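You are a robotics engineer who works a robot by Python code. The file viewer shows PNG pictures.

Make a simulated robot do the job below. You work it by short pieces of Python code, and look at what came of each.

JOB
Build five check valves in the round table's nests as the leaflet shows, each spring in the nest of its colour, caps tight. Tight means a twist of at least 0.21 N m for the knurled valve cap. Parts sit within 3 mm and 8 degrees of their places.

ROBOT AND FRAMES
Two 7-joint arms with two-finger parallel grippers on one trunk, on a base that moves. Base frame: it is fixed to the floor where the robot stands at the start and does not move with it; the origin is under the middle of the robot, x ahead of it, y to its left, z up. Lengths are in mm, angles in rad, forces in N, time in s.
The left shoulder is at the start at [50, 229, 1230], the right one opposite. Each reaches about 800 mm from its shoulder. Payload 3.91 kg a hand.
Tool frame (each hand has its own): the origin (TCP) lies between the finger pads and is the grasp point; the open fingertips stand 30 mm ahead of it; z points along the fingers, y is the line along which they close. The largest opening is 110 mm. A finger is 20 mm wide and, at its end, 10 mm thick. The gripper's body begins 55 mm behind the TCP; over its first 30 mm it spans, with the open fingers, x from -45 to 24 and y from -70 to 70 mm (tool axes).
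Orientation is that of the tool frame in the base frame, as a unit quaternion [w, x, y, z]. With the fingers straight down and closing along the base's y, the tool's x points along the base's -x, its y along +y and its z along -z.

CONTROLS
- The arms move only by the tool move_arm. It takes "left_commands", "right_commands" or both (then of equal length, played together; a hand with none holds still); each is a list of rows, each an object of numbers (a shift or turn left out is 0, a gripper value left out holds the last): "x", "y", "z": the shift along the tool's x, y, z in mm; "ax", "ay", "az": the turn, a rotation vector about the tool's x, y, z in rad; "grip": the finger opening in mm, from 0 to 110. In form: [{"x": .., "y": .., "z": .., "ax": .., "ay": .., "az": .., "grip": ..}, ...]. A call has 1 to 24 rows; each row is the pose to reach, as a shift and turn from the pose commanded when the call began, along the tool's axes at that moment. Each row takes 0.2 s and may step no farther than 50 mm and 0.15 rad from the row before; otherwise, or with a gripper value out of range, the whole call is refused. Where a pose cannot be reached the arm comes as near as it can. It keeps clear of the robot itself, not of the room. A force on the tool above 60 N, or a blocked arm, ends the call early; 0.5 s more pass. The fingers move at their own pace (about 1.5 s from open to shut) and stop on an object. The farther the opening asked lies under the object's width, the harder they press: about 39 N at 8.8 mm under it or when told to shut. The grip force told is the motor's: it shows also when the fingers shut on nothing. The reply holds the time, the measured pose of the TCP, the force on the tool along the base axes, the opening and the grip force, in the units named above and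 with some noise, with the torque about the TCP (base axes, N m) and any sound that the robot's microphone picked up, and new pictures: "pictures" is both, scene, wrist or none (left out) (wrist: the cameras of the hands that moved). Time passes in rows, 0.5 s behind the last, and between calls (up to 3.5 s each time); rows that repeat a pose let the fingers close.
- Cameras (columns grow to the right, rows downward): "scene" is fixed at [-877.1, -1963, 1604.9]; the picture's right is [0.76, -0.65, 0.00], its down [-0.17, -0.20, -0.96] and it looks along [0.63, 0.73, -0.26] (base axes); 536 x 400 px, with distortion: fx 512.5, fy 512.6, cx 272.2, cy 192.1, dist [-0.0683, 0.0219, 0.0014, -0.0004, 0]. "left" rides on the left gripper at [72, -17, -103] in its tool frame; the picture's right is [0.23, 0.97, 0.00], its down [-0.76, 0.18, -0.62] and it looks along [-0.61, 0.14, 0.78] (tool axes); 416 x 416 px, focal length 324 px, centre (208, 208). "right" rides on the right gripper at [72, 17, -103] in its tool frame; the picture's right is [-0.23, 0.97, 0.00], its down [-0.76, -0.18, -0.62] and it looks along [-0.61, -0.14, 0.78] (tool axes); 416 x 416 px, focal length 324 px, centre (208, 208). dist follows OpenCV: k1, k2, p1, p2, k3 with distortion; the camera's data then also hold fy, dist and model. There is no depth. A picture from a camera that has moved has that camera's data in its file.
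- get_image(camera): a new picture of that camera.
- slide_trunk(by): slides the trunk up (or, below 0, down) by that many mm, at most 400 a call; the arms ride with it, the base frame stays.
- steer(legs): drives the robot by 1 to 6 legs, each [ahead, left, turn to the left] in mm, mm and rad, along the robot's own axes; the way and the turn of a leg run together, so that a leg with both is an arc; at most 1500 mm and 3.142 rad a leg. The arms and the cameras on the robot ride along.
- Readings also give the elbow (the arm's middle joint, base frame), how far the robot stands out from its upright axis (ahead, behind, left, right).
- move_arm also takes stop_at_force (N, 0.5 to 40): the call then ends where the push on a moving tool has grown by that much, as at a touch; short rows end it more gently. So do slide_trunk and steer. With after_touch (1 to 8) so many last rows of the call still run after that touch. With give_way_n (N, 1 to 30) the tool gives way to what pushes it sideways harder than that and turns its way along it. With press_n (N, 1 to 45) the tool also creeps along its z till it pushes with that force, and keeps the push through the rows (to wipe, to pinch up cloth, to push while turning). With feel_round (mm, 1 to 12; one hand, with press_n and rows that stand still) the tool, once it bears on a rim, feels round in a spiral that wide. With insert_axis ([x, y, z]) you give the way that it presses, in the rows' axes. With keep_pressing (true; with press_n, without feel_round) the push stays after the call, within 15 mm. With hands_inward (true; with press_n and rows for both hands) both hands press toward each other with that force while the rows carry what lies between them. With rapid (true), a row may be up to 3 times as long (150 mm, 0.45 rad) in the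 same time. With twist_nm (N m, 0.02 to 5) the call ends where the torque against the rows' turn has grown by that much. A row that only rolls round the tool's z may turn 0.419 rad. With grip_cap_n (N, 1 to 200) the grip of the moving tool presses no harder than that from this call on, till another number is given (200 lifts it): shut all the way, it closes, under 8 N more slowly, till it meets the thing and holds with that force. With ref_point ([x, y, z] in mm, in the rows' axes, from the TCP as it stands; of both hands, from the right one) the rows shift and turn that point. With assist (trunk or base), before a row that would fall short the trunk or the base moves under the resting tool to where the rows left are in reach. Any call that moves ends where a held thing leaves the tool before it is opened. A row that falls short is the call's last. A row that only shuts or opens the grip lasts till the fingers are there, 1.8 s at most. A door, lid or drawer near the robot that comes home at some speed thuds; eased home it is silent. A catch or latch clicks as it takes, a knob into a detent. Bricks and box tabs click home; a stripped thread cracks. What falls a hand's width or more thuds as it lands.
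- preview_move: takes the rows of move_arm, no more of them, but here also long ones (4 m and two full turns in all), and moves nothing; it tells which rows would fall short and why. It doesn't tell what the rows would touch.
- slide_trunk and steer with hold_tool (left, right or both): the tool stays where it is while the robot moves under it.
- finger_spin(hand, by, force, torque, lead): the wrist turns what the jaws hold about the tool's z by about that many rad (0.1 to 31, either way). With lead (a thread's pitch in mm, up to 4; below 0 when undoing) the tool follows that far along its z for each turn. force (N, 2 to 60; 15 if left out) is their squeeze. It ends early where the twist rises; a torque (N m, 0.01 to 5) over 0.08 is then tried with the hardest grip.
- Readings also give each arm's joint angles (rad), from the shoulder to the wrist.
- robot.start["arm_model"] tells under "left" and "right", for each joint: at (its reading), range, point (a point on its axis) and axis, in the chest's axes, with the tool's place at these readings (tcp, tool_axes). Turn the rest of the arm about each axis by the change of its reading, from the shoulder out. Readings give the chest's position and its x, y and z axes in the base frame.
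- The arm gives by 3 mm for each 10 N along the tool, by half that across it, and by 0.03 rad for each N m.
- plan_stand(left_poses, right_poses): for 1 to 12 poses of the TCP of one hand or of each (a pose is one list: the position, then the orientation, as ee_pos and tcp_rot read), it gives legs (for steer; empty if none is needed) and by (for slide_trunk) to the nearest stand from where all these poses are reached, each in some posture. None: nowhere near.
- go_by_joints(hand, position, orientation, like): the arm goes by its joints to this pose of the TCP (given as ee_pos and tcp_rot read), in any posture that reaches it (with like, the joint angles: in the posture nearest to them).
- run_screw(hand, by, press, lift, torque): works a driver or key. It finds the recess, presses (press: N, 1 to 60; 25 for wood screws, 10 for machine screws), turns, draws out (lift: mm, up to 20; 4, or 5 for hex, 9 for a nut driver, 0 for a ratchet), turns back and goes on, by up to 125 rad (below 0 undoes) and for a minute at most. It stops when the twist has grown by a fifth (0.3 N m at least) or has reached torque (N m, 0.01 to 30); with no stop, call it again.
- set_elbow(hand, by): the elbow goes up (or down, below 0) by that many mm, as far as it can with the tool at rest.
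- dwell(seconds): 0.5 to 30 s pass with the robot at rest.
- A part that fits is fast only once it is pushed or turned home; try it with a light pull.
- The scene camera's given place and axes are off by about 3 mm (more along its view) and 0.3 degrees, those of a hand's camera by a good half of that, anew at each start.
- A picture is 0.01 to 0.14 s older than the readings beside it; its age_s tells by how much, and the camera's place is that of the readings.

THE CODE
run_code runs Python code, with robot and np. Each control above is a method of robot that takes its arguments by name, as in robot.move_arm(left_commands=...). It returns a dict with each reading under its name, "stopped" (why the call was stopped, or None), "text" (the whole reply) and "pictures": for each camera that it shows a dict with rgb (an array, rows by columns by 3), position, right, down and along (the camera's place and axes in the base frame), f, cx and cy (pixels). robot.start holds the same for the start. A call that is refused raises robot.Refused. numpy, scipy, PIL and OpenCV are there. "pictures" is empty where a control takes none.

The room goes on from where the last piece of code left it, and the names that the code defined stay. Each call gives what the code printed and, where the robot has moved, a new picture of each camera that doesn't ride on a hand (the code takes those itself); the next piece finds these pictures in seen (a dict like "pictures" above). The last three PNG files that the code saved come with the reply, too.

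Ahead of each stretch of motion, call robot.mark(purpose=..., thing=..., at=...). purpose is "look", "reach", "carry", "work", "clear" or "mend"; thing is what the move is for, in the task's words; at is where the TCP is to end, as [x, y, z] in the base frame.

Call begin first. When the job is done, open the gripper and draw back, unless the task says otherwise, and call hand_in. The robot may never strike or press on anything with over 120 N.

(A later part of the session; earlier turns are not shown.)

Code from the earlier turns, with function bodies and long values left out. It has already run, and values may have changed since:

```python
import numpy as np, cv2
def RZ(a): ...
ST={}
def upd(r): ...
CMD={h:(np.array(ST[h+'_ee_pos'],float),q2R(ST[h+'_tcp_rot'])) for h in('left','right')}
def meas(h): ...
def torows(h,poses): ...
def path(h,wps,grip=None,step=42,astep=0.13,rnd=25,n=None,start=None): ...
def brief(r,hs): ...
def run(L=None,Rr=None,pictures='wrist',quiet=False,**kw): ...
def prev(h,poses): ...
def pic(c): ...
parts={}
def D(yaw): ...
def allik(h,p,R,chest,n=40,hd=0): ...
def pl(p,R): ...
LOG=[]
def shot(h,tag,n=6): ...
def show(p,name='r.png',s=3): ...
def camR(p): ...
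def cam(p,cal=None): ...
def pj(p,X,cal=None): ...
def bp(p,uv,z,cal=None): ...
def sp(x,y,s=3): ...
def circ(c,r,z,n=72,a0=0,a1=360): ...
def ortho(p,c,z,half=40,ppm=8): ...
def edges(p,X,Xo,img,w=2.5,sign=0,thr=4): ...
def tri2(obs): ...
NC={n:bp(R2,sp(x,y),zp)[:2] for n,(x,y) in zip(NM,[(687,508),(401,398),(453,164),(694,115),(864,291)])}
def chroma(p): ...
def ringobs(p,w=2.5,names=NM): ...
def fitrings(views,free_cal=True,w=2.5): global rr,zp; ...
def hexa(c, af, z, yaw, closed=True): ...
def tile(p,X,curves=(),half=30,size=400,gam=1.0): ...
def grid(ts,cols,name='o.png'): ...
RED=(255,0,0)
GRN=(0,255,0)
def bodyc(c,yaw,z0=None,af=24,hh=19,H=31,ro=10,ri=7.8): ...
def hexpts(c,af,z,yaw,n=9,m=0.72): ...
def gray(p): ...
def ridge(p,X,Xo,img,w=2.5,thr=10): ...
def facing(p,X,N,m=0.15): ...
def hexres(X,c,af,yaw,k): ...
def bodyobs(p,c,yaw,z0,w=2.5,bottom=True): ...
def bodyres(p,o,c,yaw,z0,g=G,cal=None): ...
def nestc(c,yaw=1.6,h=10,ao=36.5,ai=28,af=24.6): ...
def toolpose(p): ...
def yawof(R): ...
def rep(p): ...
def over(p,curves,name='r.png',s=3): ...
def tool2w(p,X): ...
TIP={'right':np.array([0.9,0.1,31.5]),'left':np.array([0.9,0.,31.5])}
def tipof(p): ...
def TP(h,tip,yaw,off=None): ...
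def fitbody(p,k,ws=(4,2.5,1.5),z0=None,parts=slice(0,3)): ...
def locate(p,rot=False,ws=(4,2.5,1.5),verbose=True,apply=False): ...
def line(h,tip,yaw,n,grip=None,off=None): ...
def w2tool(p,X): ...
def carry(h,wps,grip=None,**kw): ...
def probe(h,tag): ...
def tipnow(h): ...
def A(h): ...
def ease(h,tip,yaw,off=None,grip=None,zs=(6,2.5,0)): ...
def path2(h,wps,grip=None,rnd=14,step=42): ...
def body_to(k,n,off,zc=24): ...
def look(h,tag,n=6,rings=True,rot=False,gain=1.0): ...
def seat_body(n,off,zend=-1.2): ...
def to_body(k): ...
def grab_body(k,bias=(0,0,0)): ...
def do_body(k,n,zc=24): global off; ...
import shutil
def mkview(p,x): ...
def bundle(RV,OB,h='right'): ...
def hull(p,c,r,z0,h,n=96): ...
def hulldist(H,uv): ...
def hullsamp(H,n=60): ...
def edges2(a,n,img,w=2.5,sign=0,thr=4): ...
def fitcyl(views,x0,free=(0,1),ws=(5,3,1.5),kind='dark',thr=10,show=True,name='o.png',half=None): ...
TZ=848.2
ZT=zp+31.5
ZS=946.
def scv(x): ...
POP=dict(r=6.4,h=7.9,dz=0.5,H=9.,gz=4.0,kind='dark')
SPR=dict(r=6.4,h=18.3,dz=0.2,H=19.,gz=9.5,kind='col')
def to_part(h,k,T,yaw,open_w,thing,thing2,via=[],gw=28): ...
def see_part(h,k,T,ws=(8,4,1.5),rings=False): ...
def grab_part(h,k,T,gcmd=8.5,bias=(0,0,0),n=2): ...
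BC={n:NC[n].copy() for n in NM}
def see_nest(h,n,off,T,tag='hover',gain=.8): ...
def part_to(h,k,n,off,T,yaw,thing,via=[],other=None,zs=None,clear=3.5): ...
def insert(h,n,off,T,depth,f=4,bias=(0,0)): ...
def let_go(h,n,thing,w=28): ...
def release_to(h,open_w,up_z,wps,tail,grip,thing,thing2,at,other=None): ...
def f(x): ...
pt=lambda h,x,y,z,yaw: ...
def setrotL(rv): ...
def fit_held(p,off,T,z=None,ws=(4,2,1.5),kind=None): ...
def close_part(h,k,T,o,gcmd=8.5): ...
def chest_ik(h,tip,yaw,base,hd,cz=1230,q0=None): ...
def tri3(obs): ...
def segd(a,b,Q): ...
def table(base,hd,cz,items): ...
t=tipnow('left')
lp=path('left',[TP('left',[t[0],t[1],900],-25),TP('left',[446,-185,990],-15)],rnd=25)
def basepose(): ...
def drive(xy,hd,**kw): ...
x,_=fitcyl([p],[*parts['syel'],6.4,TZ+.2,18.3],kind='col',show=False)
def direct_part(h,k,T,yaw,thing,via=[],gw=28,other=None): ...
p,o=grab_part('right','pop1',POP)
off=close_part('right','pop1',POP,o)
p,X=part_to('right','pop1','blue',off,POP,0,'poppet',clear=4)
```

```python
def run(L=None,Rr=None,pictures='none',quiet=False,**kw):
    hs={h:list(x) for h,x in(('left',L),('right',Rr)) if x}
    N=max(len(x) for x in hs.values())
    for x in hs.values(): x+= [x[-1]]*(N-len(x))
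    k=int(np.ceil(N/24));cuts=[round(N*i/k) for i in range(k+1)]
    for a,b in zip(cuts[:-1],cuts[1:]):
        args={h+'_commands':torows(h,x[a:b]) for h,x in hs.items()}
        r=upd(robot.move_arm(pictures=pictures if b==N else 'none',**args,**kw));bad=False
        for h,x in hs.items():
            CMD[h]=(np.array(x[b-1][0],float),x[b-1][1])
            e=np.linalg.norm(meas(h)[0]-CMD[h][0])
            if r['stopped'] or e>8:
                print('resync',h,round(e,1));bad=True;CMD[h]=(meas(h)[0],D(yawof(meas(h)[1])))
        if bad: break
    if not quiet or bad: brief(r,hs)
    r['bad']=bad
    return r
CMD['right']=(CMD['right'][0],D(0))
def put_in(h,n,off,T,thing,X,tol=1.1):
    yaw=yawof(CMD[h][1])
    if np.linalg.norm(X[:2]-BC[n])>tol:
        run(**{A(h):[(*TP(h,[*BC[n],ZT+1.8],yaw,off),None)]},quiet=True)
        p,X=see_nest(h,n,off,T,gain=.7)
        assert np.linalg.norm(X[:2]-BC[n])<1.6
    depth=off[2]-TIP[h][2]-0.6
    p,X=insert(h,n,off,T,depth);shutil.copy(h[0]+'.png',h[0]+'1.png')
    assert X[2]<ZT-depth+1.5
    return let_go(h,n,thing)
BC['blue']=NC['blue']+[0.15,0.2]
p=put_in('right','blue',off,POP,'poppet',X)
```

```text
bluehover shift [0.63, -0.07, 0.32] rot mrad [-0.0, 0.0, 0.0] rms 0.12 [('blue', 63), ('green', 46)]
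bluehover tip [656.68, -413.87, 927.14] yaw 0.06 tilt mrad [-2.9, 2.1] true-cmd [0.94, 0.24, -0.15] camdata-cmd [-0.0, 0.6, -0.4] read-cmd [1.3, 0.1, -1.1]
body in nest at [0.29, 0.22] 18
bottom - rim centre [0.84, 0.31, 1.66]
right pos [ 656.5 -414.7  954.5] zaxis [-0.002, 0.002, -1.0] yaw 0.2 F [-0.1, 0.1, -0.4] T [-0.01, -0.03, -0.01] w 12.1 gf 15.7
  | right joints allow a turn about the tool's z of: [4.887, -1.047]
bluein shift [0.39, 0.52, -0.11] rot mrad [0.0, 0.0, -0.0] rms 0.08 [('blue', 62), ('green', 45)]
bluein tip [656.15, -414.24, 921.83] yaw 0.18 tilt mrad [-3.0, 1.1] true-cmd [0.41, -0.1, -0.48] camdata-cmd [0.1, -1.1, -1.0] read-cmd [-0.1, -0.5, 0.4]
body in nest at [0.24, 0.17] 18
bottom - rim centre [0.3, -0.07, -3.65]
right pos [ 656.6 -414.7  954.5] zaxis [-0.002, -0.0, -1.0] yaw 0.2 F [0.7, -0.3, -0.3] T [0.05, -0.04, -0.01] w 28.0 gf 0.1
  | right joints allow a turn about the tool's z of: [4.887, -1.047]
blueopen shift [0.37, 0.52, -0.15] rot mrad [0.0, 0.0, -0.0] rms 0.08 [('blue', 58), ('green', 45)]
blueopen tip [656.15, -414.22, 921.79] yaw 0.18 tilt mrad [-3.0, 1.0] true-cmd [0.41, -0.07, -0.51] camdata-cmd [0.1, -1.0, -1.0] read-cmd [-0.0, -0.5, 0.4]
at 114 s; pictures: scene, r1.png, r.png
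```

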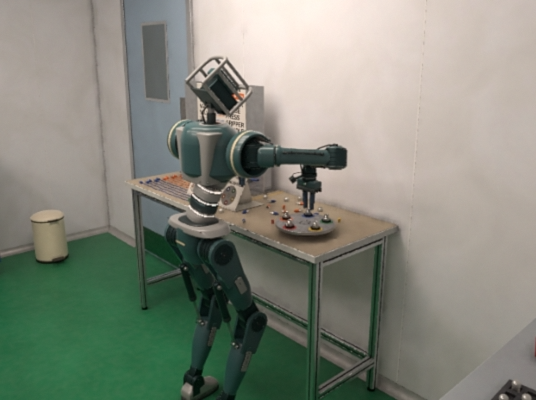

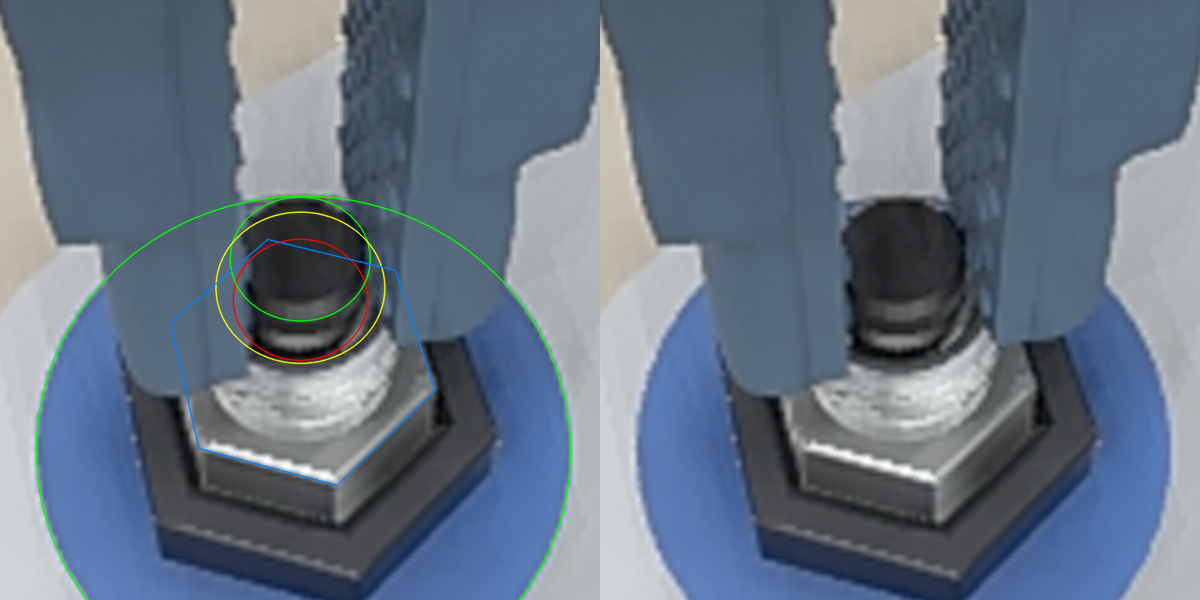

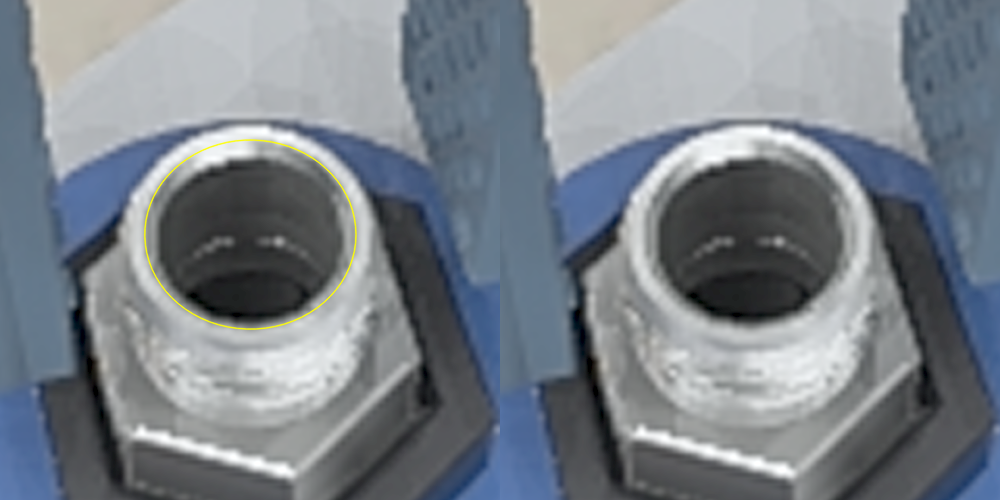

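```python
p=to_part('right','syel',SPR,0,28,'poppet','yellow spring',via=[TP('right',[765,-467,ZS],0)])
```

```text
syelhover tip [789.37, -478.16, 873.93] yaw 0.18 tilt mrad [-2.2, -0.8] true-cmd [0.9, 0.36, -1.27] camdata-cmd [1.2, 0.9, -1.5] read-cmd [1.5, -0.2, -2.3]
cyl [788.42, -478.9, 6.4, 848.4, 18.3] med 0.29 [59]
at 116 s; pictures: scene, r.png
```

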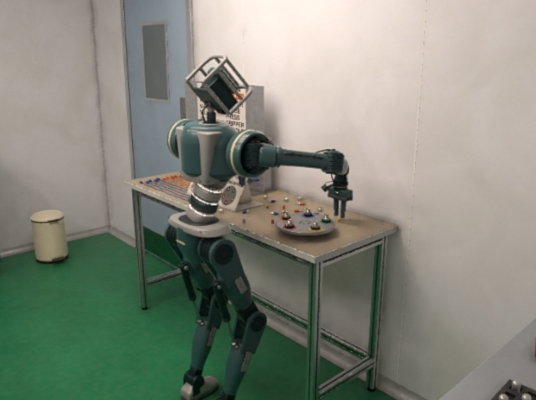

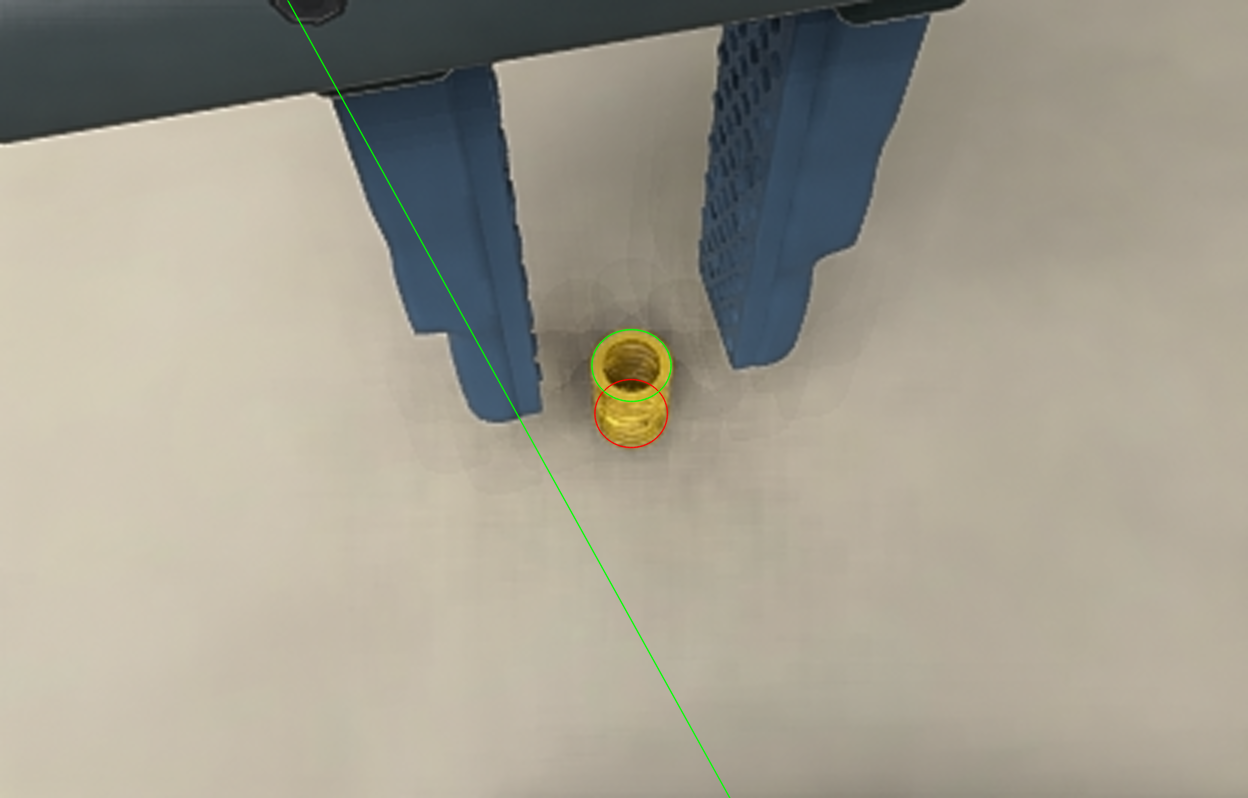

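```python
p,o=grab_part('right','syel',SPR)
assert 7<o[2]-TIP['right'][2]<12.5
off=close_part('right','syel',SPR,o)
prev('right',[(*TP('right',[788,-478,950],0,off),None),(*TP('right',[*BC['yellow'],948],0,off),None),(*TP('right',[*BC['yellow'],912],0,off),None)])
p,X=part_to('right','syel','yellow',off,SPR,0,'yellow spring',clear=4);print(ST['right_joint angles'])
```

```text
syellow tip [788.11, -478.63, 858.27] yaw 0.11 tilt mrad [-0.4, -0.2] true-cmd [-0.29, 0.28, 0.07] camdata-cmd [-0.5, 0.4, 0.4] read-cmd [-0.2, 0.5, -0.4]
cyl [789.09, -479.38, 6.4, 848.4, 18.3] med 0.27 [56]
before closing [-0.18, -0.7, 41.87] stick-out 10.1 moved [0.67, -0.47]
right pos [ 789.1 -478.6  889.6] zaxis [-0.002, 0.002, -1.0] yaw 0.2 F [-0.5, -0.2, -0.8] T [-0.01, 0.05, -0.01] w 12.0 gf 17.5
  | right joints allow a turn about the tool's z of: [5.411, -0.524]
syelgrip tip [788.14, -478.62, 858.28] yaw 0.10 tilt mrad [-0.3, -0.3] true-cmd [-0.12, 0.15, 0.05] camdata-cmd [-0.3, 0.2, 0.3] read-cmd [0.0, 0.2, -0.4]
held [-0.58, 0.05, 41.88] res -0.31 0.31 22
every row is in reach
yellowhover shift [0.09, -0.22, -0.14] rot mrad [-0.0, 0.0, -0.0] rms 0.13 [('red', 9), ('blue', 17), ('green', 31), ('yellow', 63)]
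yellowhover tip [554.57, -558.37, 936.48] yaw 0.09 tilt mrad [-0.8, 0.6] true-cmd [-0.21, 0.18, 0.7] camdata-cmd [-0.1, 0.6, 0.7] read-cmd [-1.1, 0.5, 2.0]
body in nest at [0.25, 0.08] 18
bottom - rim centre [-0.25, 0.2, 4.69]
[1.552, 1.454, -1.822, 2.321, -1.758, 1.375, -2.225]
at 121 s; pictures: scene, r0.png, r.png
```

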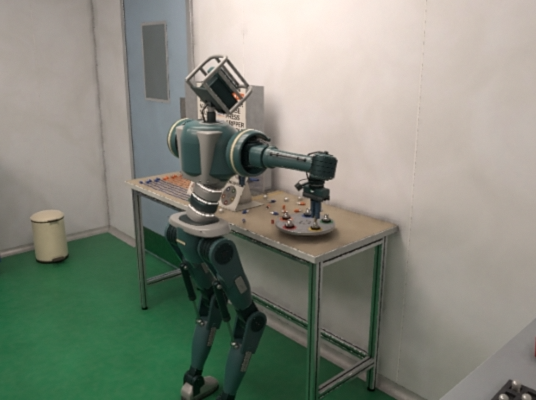

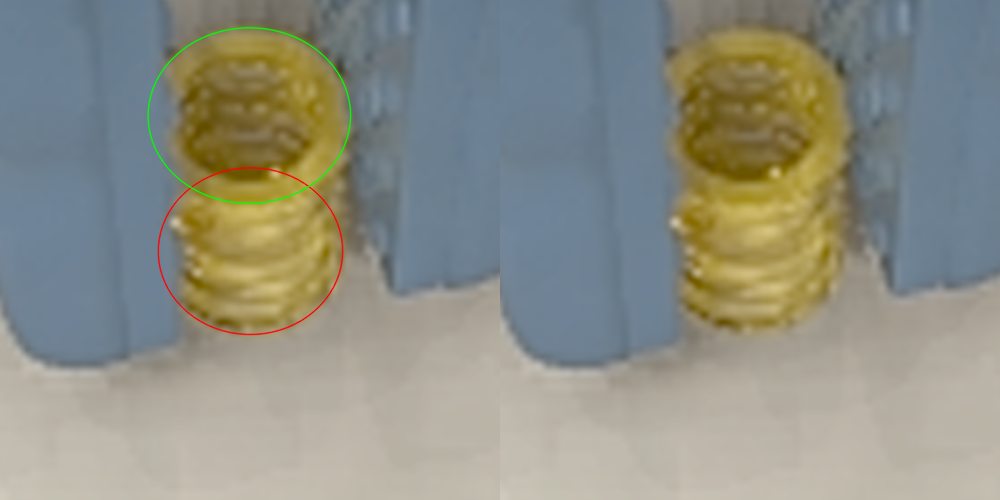

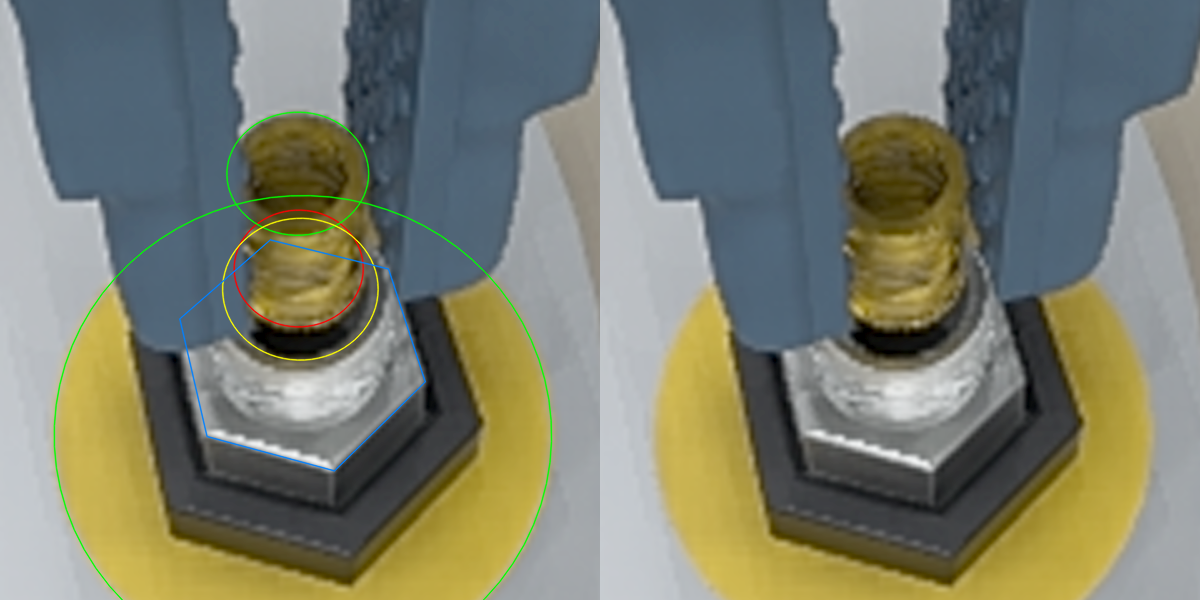

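```python
p=put_in('right','yellow',off,SPR,'yellow spring',X)
```

```text
right pos [ 556.1 -559.2  954.4] zaxis [-0.002, -0.0, -1.0] yaw 0.2 F [0.4, 0.7, -0.1] T [0.03, 0.01, 0.01] w 12.0 gf 17.8
  | right joints allow a turn about the tool's z of: [5.236, -0.698]
yellowin shift [-0.62, 0.03, -0.0] rot mrad [-0.0, 0.0, 0.0] rms 0.14 [('red', 12), ('green', 24), ('yellow', 61)]
yellowin tip [554.92, -558.75, 922.38] yaw 0.03 tilt mrad [0.4, 0.6] true-cmd [0.11, -0.2, 0.08] camdata-cmd [1.3, -0.2, 0.0] read-cmd [0.5, -0.6, 0.3]
body in nest at [-0.02, -0.16] 18
bottom - rim centre [0.12, -0.18, -9.4]
right pos [ 555.9 -559.4  954.2] zaxis [-0.002, -0.0, -1.0] yaw 0.2 F [0.3, -0.8, 0.4] T [0.0, 0.02, 0.01] w 27.9 gf 0.1
  | right joints allow a turn about the tool's z of: [5.236, -0.698]
yellowopen shift [-0.66, -0.07, -0.41] rot mrad [-0.0, 0.0, 0.0] rms 0.13 [('red', 12), ('green', 14), ('yellow', 53)]
yellowopen tip [554.75, -558.96, 921.83] yaw 0.02 tilt mrad [0.4, 0.5] true-cmd [-0.07, -0.41, -0.47] camdata-cmd [1.1, -0.3, -0.2] read-cmd [0.3, -0.8, 0.1]
at 123 s; pictures: scene, r1.png, r.png
```

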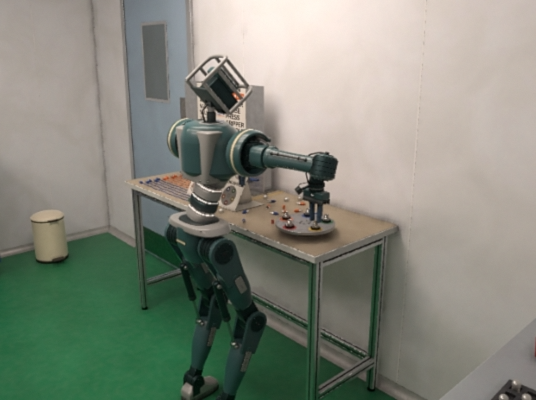

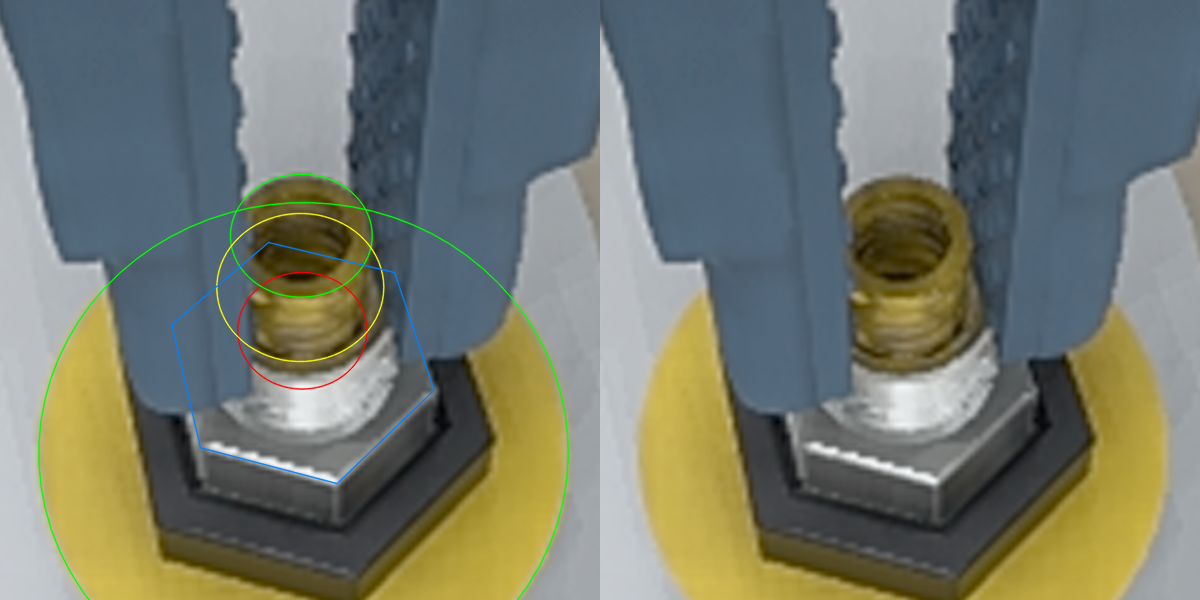

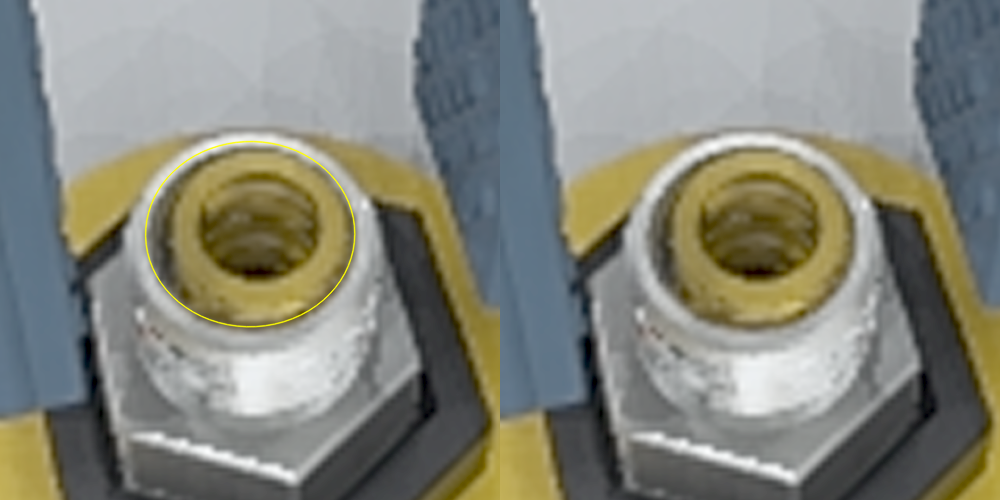

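```python
prev('right',[(*TP('right',[556,-558,950],0),None),(*TP('right',[720,-190,950],5),None),(*TP('right',[729,-169,858],5),None)])
p=to_part('right','sor',SPR,5,28,'yellow spring','orange spring',via=[TP('right',[718,-192,ZS],5)])
```

```text
every row is in reach
sorhover tip [729.16, -169.95, 875.28] yaw 4.75 tilt mrad [-2.1, 1.9] true-cmd [0.28, -0.93, 0.08] camdata-cmd [0.8, -1.3, -0.4] read-cmd [-0.2, -1.3, 1.0]
cyl [731.25, -167.43, 6.4, 848.4, 18.3] med 0.19 [58]
at 127 s; pictures: scene, r.png
```

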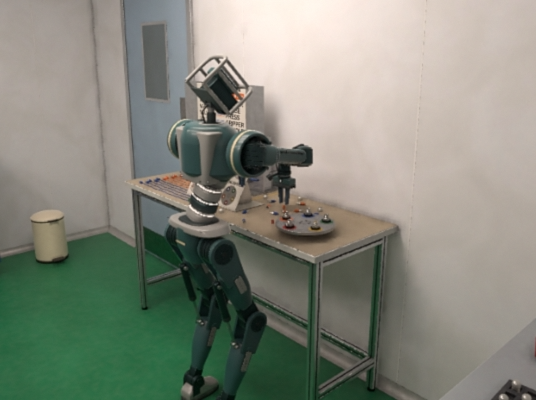

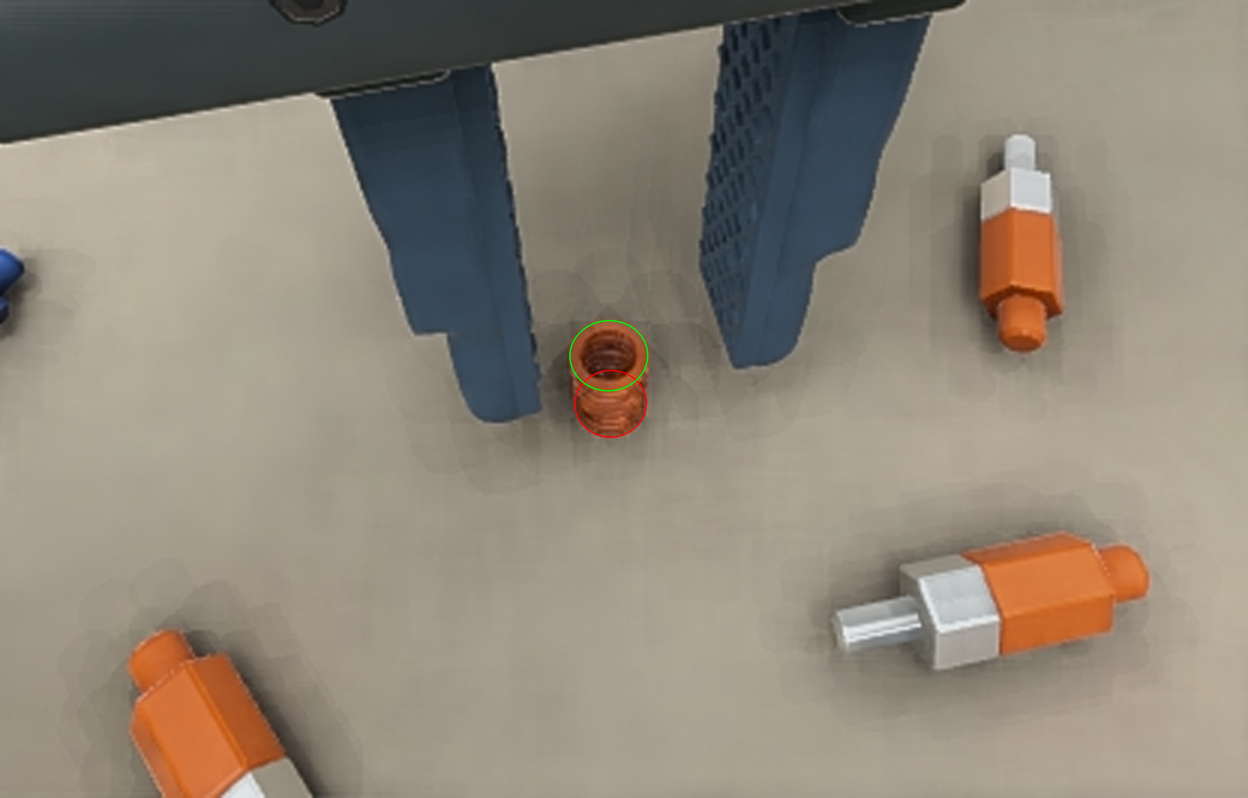

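```python
p,o=grab_part('right','sor',SPR)
assert 7<o[2]-TIP['right'][2]<12.5
off=close_part('right','sor',SPR,o)
prev('right',[(*TP('right',[731,-167,950],5,off),None),(*TP('right',[*BC['orange'],948],5,off),None),(*TP('right',[*BC['orange'],912],5,off),None)])
p,X=part_to('right','sor','orange',off,SPR,5,'orange spring',clear=4);print(ST['right_joint angles'])
```

```text
sorlow tip [731.21, -167.26, 858.06] yaw 4.70 tilt mrad [-0.4, 2.5] true-cmd [-0.02, 0.08, -0.14] camdata-cmd [0.5, 0.6, -0.2] read-cmd [-1.0, -0.8, -0.3]
cyl [731.05, -167.23, 6.4, 848.4, 18.3] med 0.18 [57]
before closing [0.95, 0.07, 41.66] stick-out 9.9 moved [-0.19, 0.2]
right pos [ 730.6 -167.9  889.6] zaxis [-0.0, 0.002, -1.0] yaw 4.7 F [0.0, 0.6, -0.1] T [-0.01, 0.03, 0.0] w 11.9 gf 15.7
  | right joints allow a turn about the tool's z of: [5.061, -0.873]
sorgrip tip [730.92, -167.08, 857.96] yaw 4.71 tilt mrad [-0.5, 2.5] true-cmd [-0.3, 0.22, -0.17] camdata-cmd [0.1, 0.8, -0.2] read-cmd [-1.4, -0.5, -0.3]
held [0.67, 0.05, 41.56] res -0.25 0.4 24
every row is in reach
orangehover shift [0.56, -0.2, -0.2] rot mrad [-0.0, -0.0, 0.0] rms 0.14 [('red', 31), ('orange', 64), ('blue', 12), ('green', 51)]
orangehover tip [552.14, -383.11, 935.19] yaw 4.77 tilt mrad [-1.5, 2.1] true-cmd [0.65, 0.33, -0.28] camdata-cmd [0.3, 0.7, 0.2] read-cmd [-0.2, 0.8, -0.7]
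body in nest at [0.33, -0.55] 18
bottom - rim centre [0.59, 0.42, 3.72]
[1.55, 0.799, -1.826, 2.314, -1.765, 1.382, -1.656]
at 132 s; pictures: scene, r0.png, r.png
```

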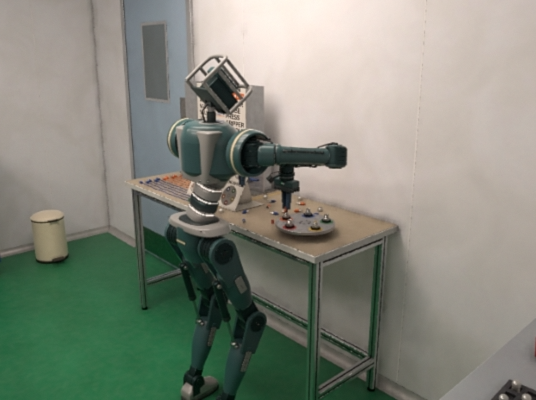

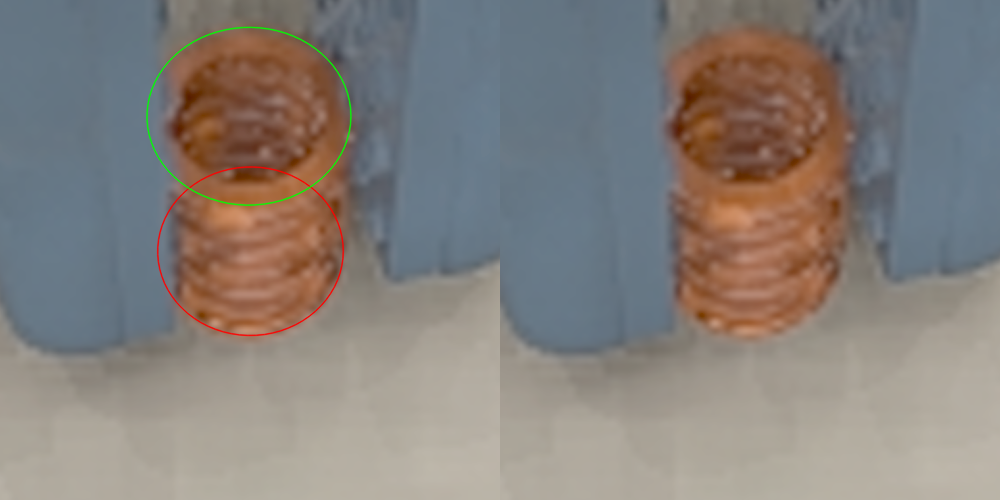

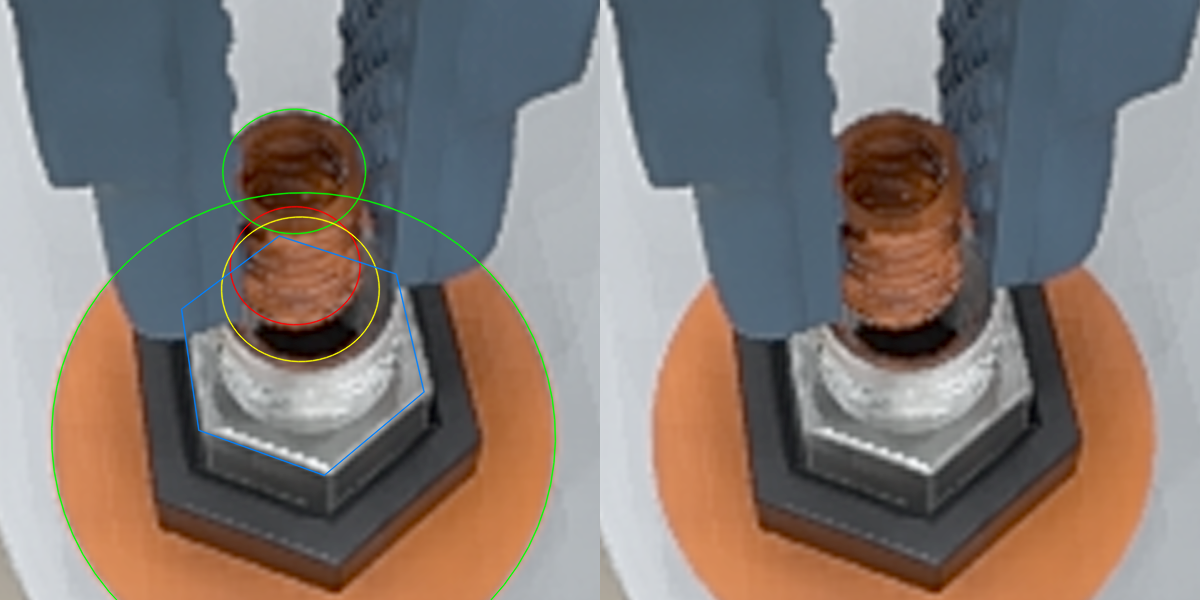

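```python
BC['orange']=NC['orange']+[0.3,-0.45]
p=put_in('right','orange',off,SPR,'orange spring',X,tol=1.3)
byt={q['tag']:q for q in LOG}
q=byt['pop1hover'];q2=byt['pop5hover']
print(bp(q,sp(145,520),TZ+2),bp(q,sp(20,657),TZ),bp(q,sp(30,436),TZ+16),bp(q2,sp(1035,700),TZ+2),bp(q2,sp(1150,604),TZ+16))
cc=lambda c,r=15,h=16:[(circ(c,r,TZ),RED),(circ(c,r,TZ+h),GRN)]
grid([tile(q,[*parts['cap4'],TZ+8],cc(parts['cap4']),half=55,size=500),tile(q2,[*parts['cap5'],TZ+8],cc(parts['cap5']),half=55,size=500)],2)
```

```text
right pos [ 550.8 -385.6  955.3] zaxis [-0.0, 0.002, -1.0] yaw 4.7 F [0.1, -0.6, 1.0] T [0.03, 0.0, -0.01] w 11.9 gf 15.1
  | right joints allow a turn about the tool's z of: [4.712, -1.396]
orangein shift [0.36, 0.04, -0.71] rot mrad [-0.0, 0.0, 0.0] rms 0.17 [('red', 31), ('orange', 61), ('blue', 11), ('green', 43)]
orangein tip [550.9, -384.48, 921.96] yaw 4.65 tilt mrad [-2.0, 1.0] true-cmd [-0.47, -0.35, -0.35] camdata-cmd [-1.0, -0.1, 0.1] read-cmd [-1.4, -1.5, 1.2]
body in nest at [0.05, -0.21] 18
bottom - rim centre [-0.55, -0.31, -9.51]
right pos [ 550.7 -385.5  955.4] zaxis [-0.0, 0.002, -1.0] yaw 4.7 F [-0.9, 0.1, -0.7] T [-0.03, -0.02, -0.03] w 28.2 gf 0.1
  | right joints allow a turn about the tool's z of: [4.712, -1.396]
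orangeopen shift [0.2, 0.1, -0.63] rot mrad [-0.0, 0.0, 0.0] rms 0.17 [('red', 31), ('orange', 63), ('blue', 19), ('green', 43)]
orangeopen tip [550.73, -384.35, 922.11] yaw 4.65 tilt mrad [-1.9, 1.0] true-cmd [-0.65, -0.22, -0.2] camdata-cmd [-1.0, 0.0, 0.2] read-cmd [-1.5, -1.4, 1.3]
[ 841.7 -324.   850.2] [ 826.3 -307.1  848.2] [ 852.2 -312.3  864.2] [456.   -6.6 850.2] [471.9  -8.7 864.2]
at 134 s; pictures: scene, r1.png, r.png, o.png
```

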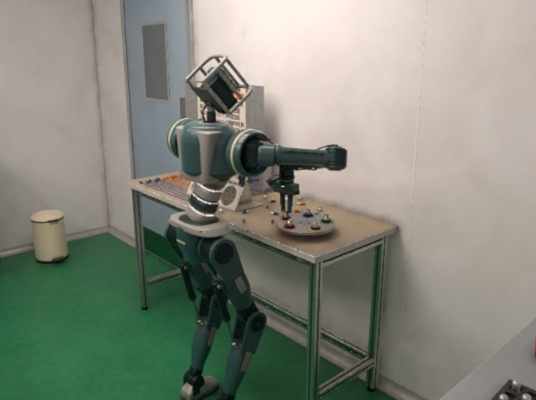

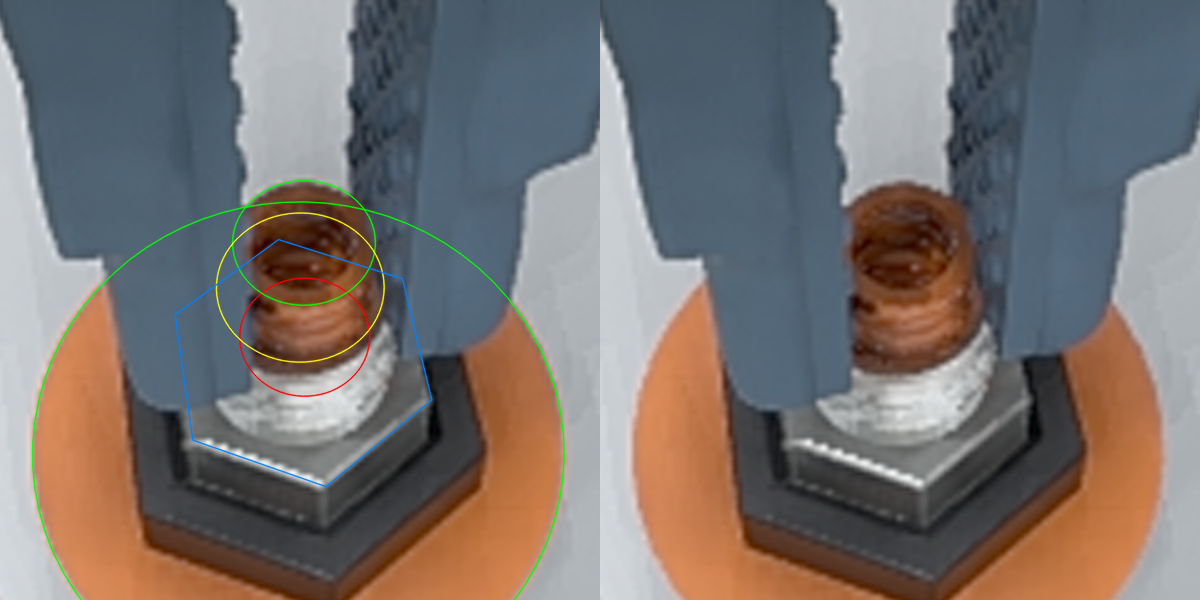

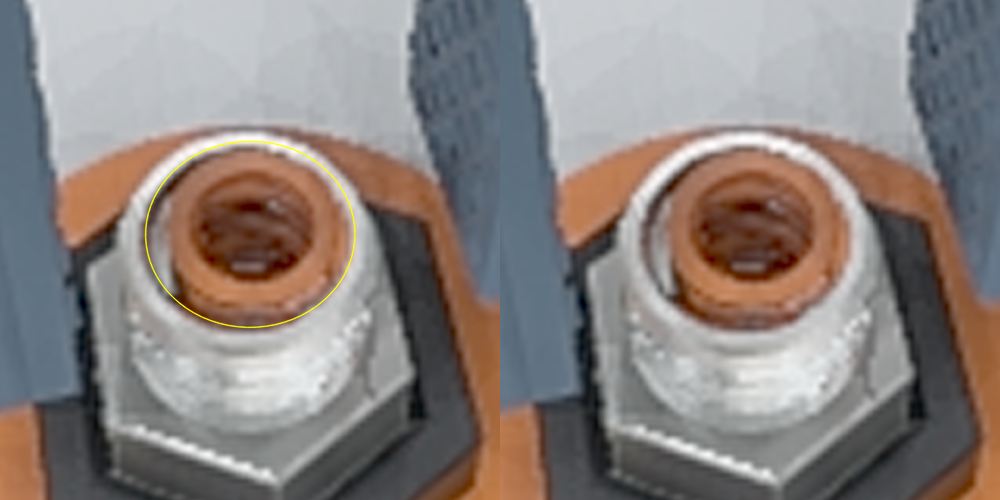

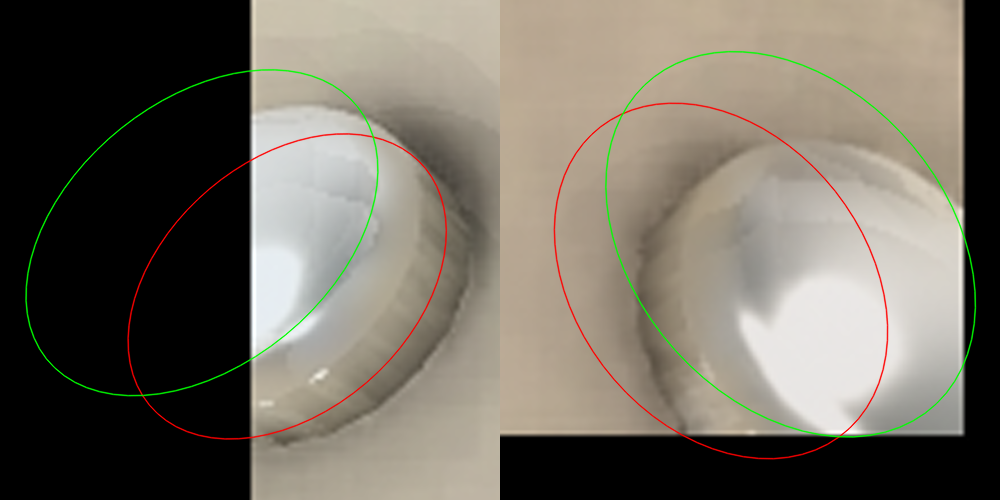

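```python
CAP=dict(r=14.,h=12.,dz=0.,H=17.,gz=3.0,kind='col')
parts['cap4']=np.array([840.,-309.]);parts['cap5']=np.array([462.,-18.5])
prev('right',[(*TP('right',[551,-384,950],5),None),(*TP('right',[820,-315,950],5),None),(*TP('right',[840,-309,850],5),None)])
c=parts['cap4'];zh=TZ+26
release_to('right',28,ZS,[TP('right',[815,-315,ZS],5),TP('right',[*c,ZS-10],5),TP('right',[*c,zh+9],5)],ease('right',[*c,zh],5,zs=(4,0)),44,'orange spring','knurled valve cap',[*c,TZ+34])
p=look('right','cap4hover',rings=False,gain=.7);show(p)
grid([tile(p,[*c,TZ+8],cc(c,14,12),half=45,size=600),tile(p,[*c,TZ+8],half=45,size=600)],2)
```

```text
every row is in reach
cap4hover tip [840.47, -309.95, 874.67] yaw 4.78 tilt mrad [-2.3, 1.5] true-cmd [0.54, -1.0, 0.47] camdata-cmd [0.6, -1.1, 0.7] read-cmd [1.1, -2.0, 0.6]
at 137 s; pictures: scene, r.png, o.png
```

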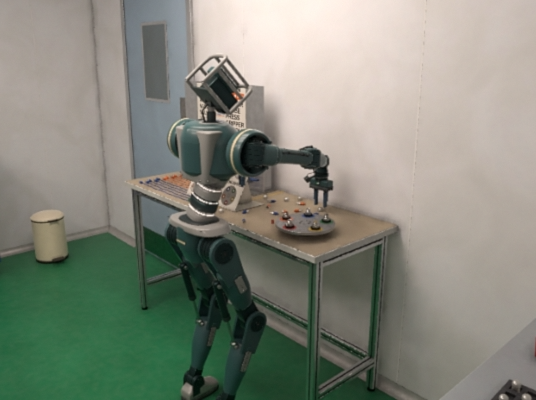

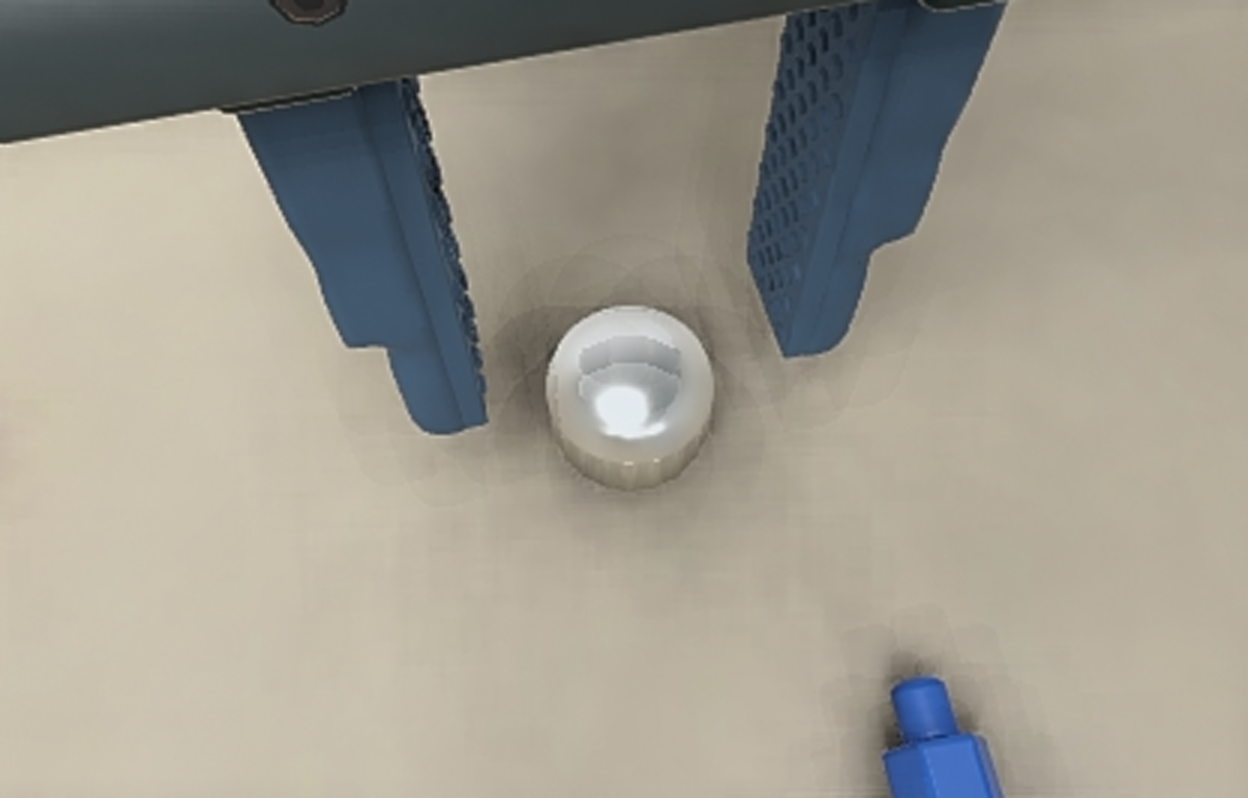

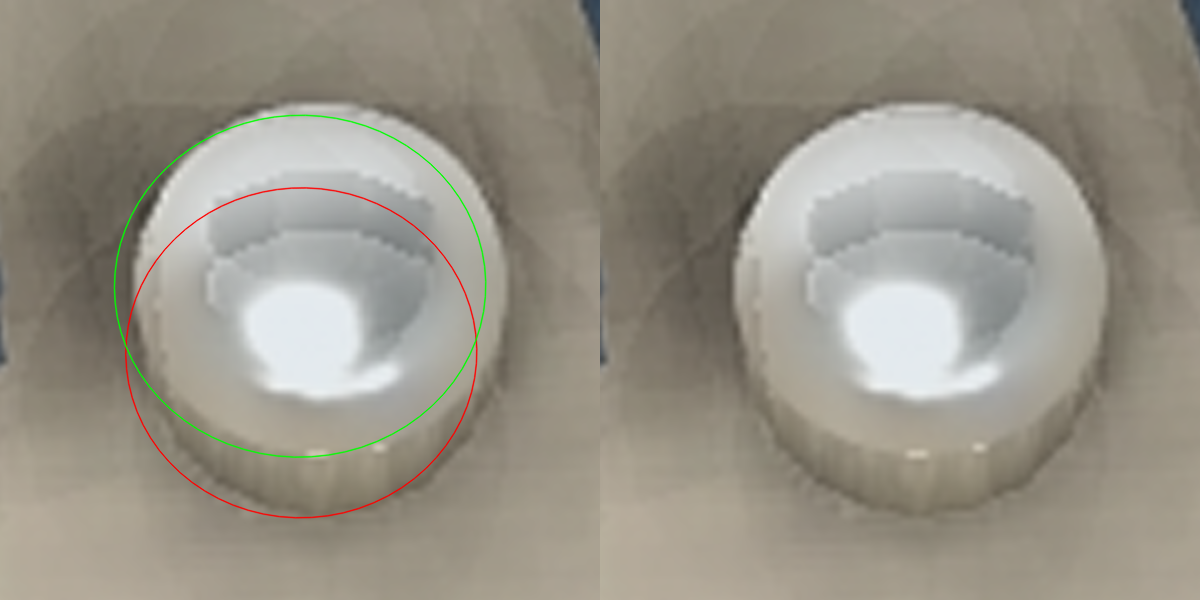

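```python
x,_=fitcyl([p],[c[0]+.3,c[1]-1.6,14,TZ,13],free=(0,1,2,4),kind='col',ws=(3,2,1.5),thr=6)
CAP.update(r=x[2],h=x[4]);parts['cap4']=x[:2]
def grab_part(h,k,T,gcmd=8.5,bias=(0,0,0),n=2):
    yaw=yawof(CMD[h][1])
    r=run(**{A(h):line(h,np.array([*parts[k],TZ+T['gz']])+bias,yaw,n)},stop_at_force=5,quiet=True)
    assert not r['stopped']
    p=look(h,k+'low',rings=False,gain=.5)
    x,_=fitcyl([p],[*parts[k],T['r'],TZ+T['dz'],T['h']],kind=T['kind'],ws=(4,2,1.5),thr=6,name=h[0]+'2.png')
    o=w2tool(p,[*x[:2],TZ]);print('before closing',o.round(2).tolist(),'stick-out %.1f'%(o[2]-TIP[h][2]),'moved',(x[:2]-parts[k]).round(2).tolist())
    return p,o
p,o=grab_part('right','cap4',CAP,n=3)
```

```text
cyl [839.91, -310.59, 13.91, 848.2, 13.54] med 0.19 [58]
cap4low tip [838.86, -309.03, 851.32] yaw 4.79 tilt mrad [-0.3, 0.9] true-cmd [-1.04, 1.53, 0.12] camdata-cmd [-1.3, 2.6, 0.3] read-cmd [-1.8, 1.4, 0.0]
cyl [840.37, -310.77, 13.91, 848.2, 13.54] med 0.29 [55]
before closing [-0.56, -1.82, 34.92] stick-out 3.1 moved [0.46, -0.18]
at 139 s; pictures: scene, o.png, r2.png
```

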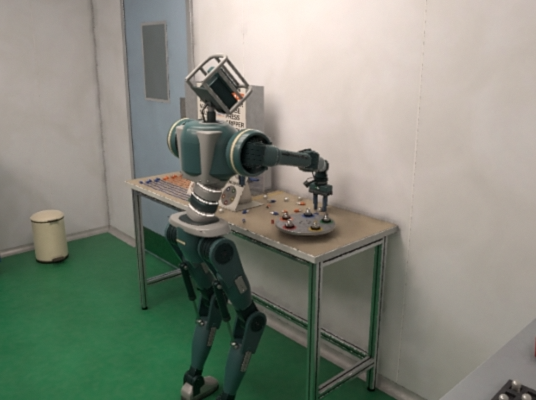

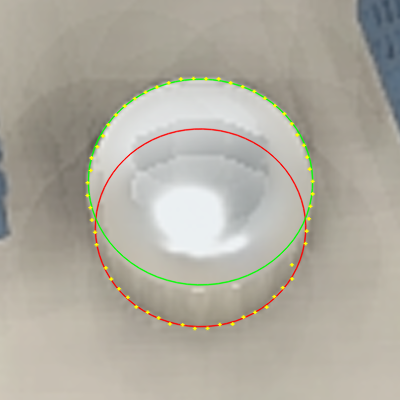

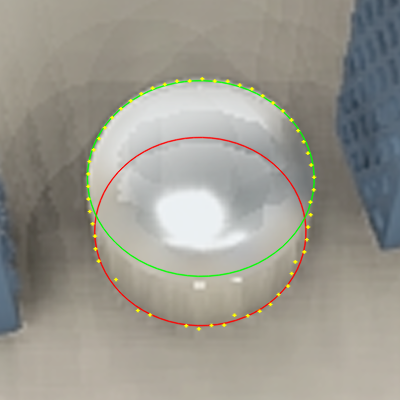

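```python
AX={'right':np.array([0.7,0.05]),'left':np.array([0.,0.])}
def close_cap(h,k,o,gcmd=21):
    d=o[:2]-AX[h];rows=[]
    if abs(d[0])>0.5:
        pnew=CMD[h][0]+CMD[h][1]@np.r_[d*0.85,0];rows=[(pnew,CMD[h][1],35)]
        o=o.copy();o[0]-=d[0]*.85
    else: pnew=CMD[h][0]
    run(**{A(h):rows+[(pnew,CMD[h][1],gcmd)]*(3 if rows else 1)})
    p=look(h,k+'grip',rings=False,gain=0.5);o=o.copy();o[1]=TIP[h][1];o=fit_held(p,o,CAP,TZ);X=tool2w(p,o)
    im=tile(p,X,[(circ(X,CAP['r'],X[2]),RED),(circ(X,CAP['r'],X[2]+CAP['h']),GRN)],half=55,size=500,gam=.8)
    grid([im,tile(p,X,half=55,size=500,gam=.8)],2,h[0]+'0.png');return o
offR=close_cap('right','cap4',o)
items=[('left','blue',NC['blue'],922,-20),('left','sred',parts['sred'],857,-20),('left','red',NC['red'],922,-20),('left','green',NC['green'],922,-30),('left','sgreen',parts['sgreen'],857,35),('left','cap5',parts['cap5'],852,20),('left','orange',NC['orange'],912,-20),('right','red',NC['red'],912,20),('right','park',(640,-720),985,0)]
table((180,-390),-8,1222,items)
```

```text
right pos [ 840.5 -310.6  884.2] zaxis [-0.0, 0.002, -1.0] yaw 4.7 F [0.6, 0.1, 0.0] T [0.02, -0.03, 0.01] w 27.5 gf 23.8
  | right joints allow a turn about the tool's z of: [5.585, -0.349]
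cap4grip tip [840.24, -310.55, 851.43] yaw 4.81 tilt mrad [-1.3, 0.7] true-cmd [-0.31, 0.74, 0.16] camdata-cmd [-0.2, 1.3, -0.3] read-cmd [-0.9, 0.7, 1.1]
held [0.65, 0.05, 35.03] res 0.43 0.43 29
stand (180, -390) -8 1222
  l blue    rel [474.  42.] err 0/0 reach 470 q [1.46, 0.33, -1.67, 1.52, 1.47, -1.43, 0.99] elbow [ 567. -130. 1186.] leaflet 140
  l sred    rel [350. 139.] err 0/0 reach 345 q [1.29, 0.74, -1.77, 2.08, 1.2, -1.34, 1.19] elbow [ 519.  -11. 1152.] leaflet 130
  l red     rel [319. -39.] err 0/0 reach 388 q [1.41, 0.16, -1.68, 1.9, 1.37, -1.49, 1.55] elbow [ 567. -184. 1169.] leaflet 169
  l green   rel [492. -65.] err 0/0 reach 536 q [1.45, -0.03, -1.67, 1.13, 1.5, -1.44, 0.78] elbow [ 561. -241. 1183.] leaflet 223
  l sgreen  rel [172. 656.] err 0/0 reach 467 q [1.36, 1.95, -1.94, 1.53, 1.69, -1.01, 0.28] elbow [ 207.  135. 1235.] leaflet 165
  l cap5    rel [228. 407.] err 0/0 reach 293 q [1.24, 1.77, -1.9, 2.27, 1.16, -1.04, 1.09] elbow [ 262.  140. 1230.] leaflet 150
  l orange  rel [367.  58.] err 0/0 reach 371 q [1.41, 0.48, -1.69, 1.97, 1.36, -1.45, 1.3] elbow [ 556.  -86. 1173.] leaflet 124
  r red     rel [319. -39.] err 0/0 reach 342 q [1.47, 0.4, -1.79, 2.09, -1.78, 1.39, -1.92] elbow [ 471. -767. 1190.] leaflet 446
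  r park    rel [ 501. -263.] err 0/0 reach 454 q [1.6, 0.86, -1.67, 1.6, -1.55, 1.5, -2.54] elbow [ 383. -873. 1227.] leaflet 673
at 140 s; pictures: scene, r0.png
```

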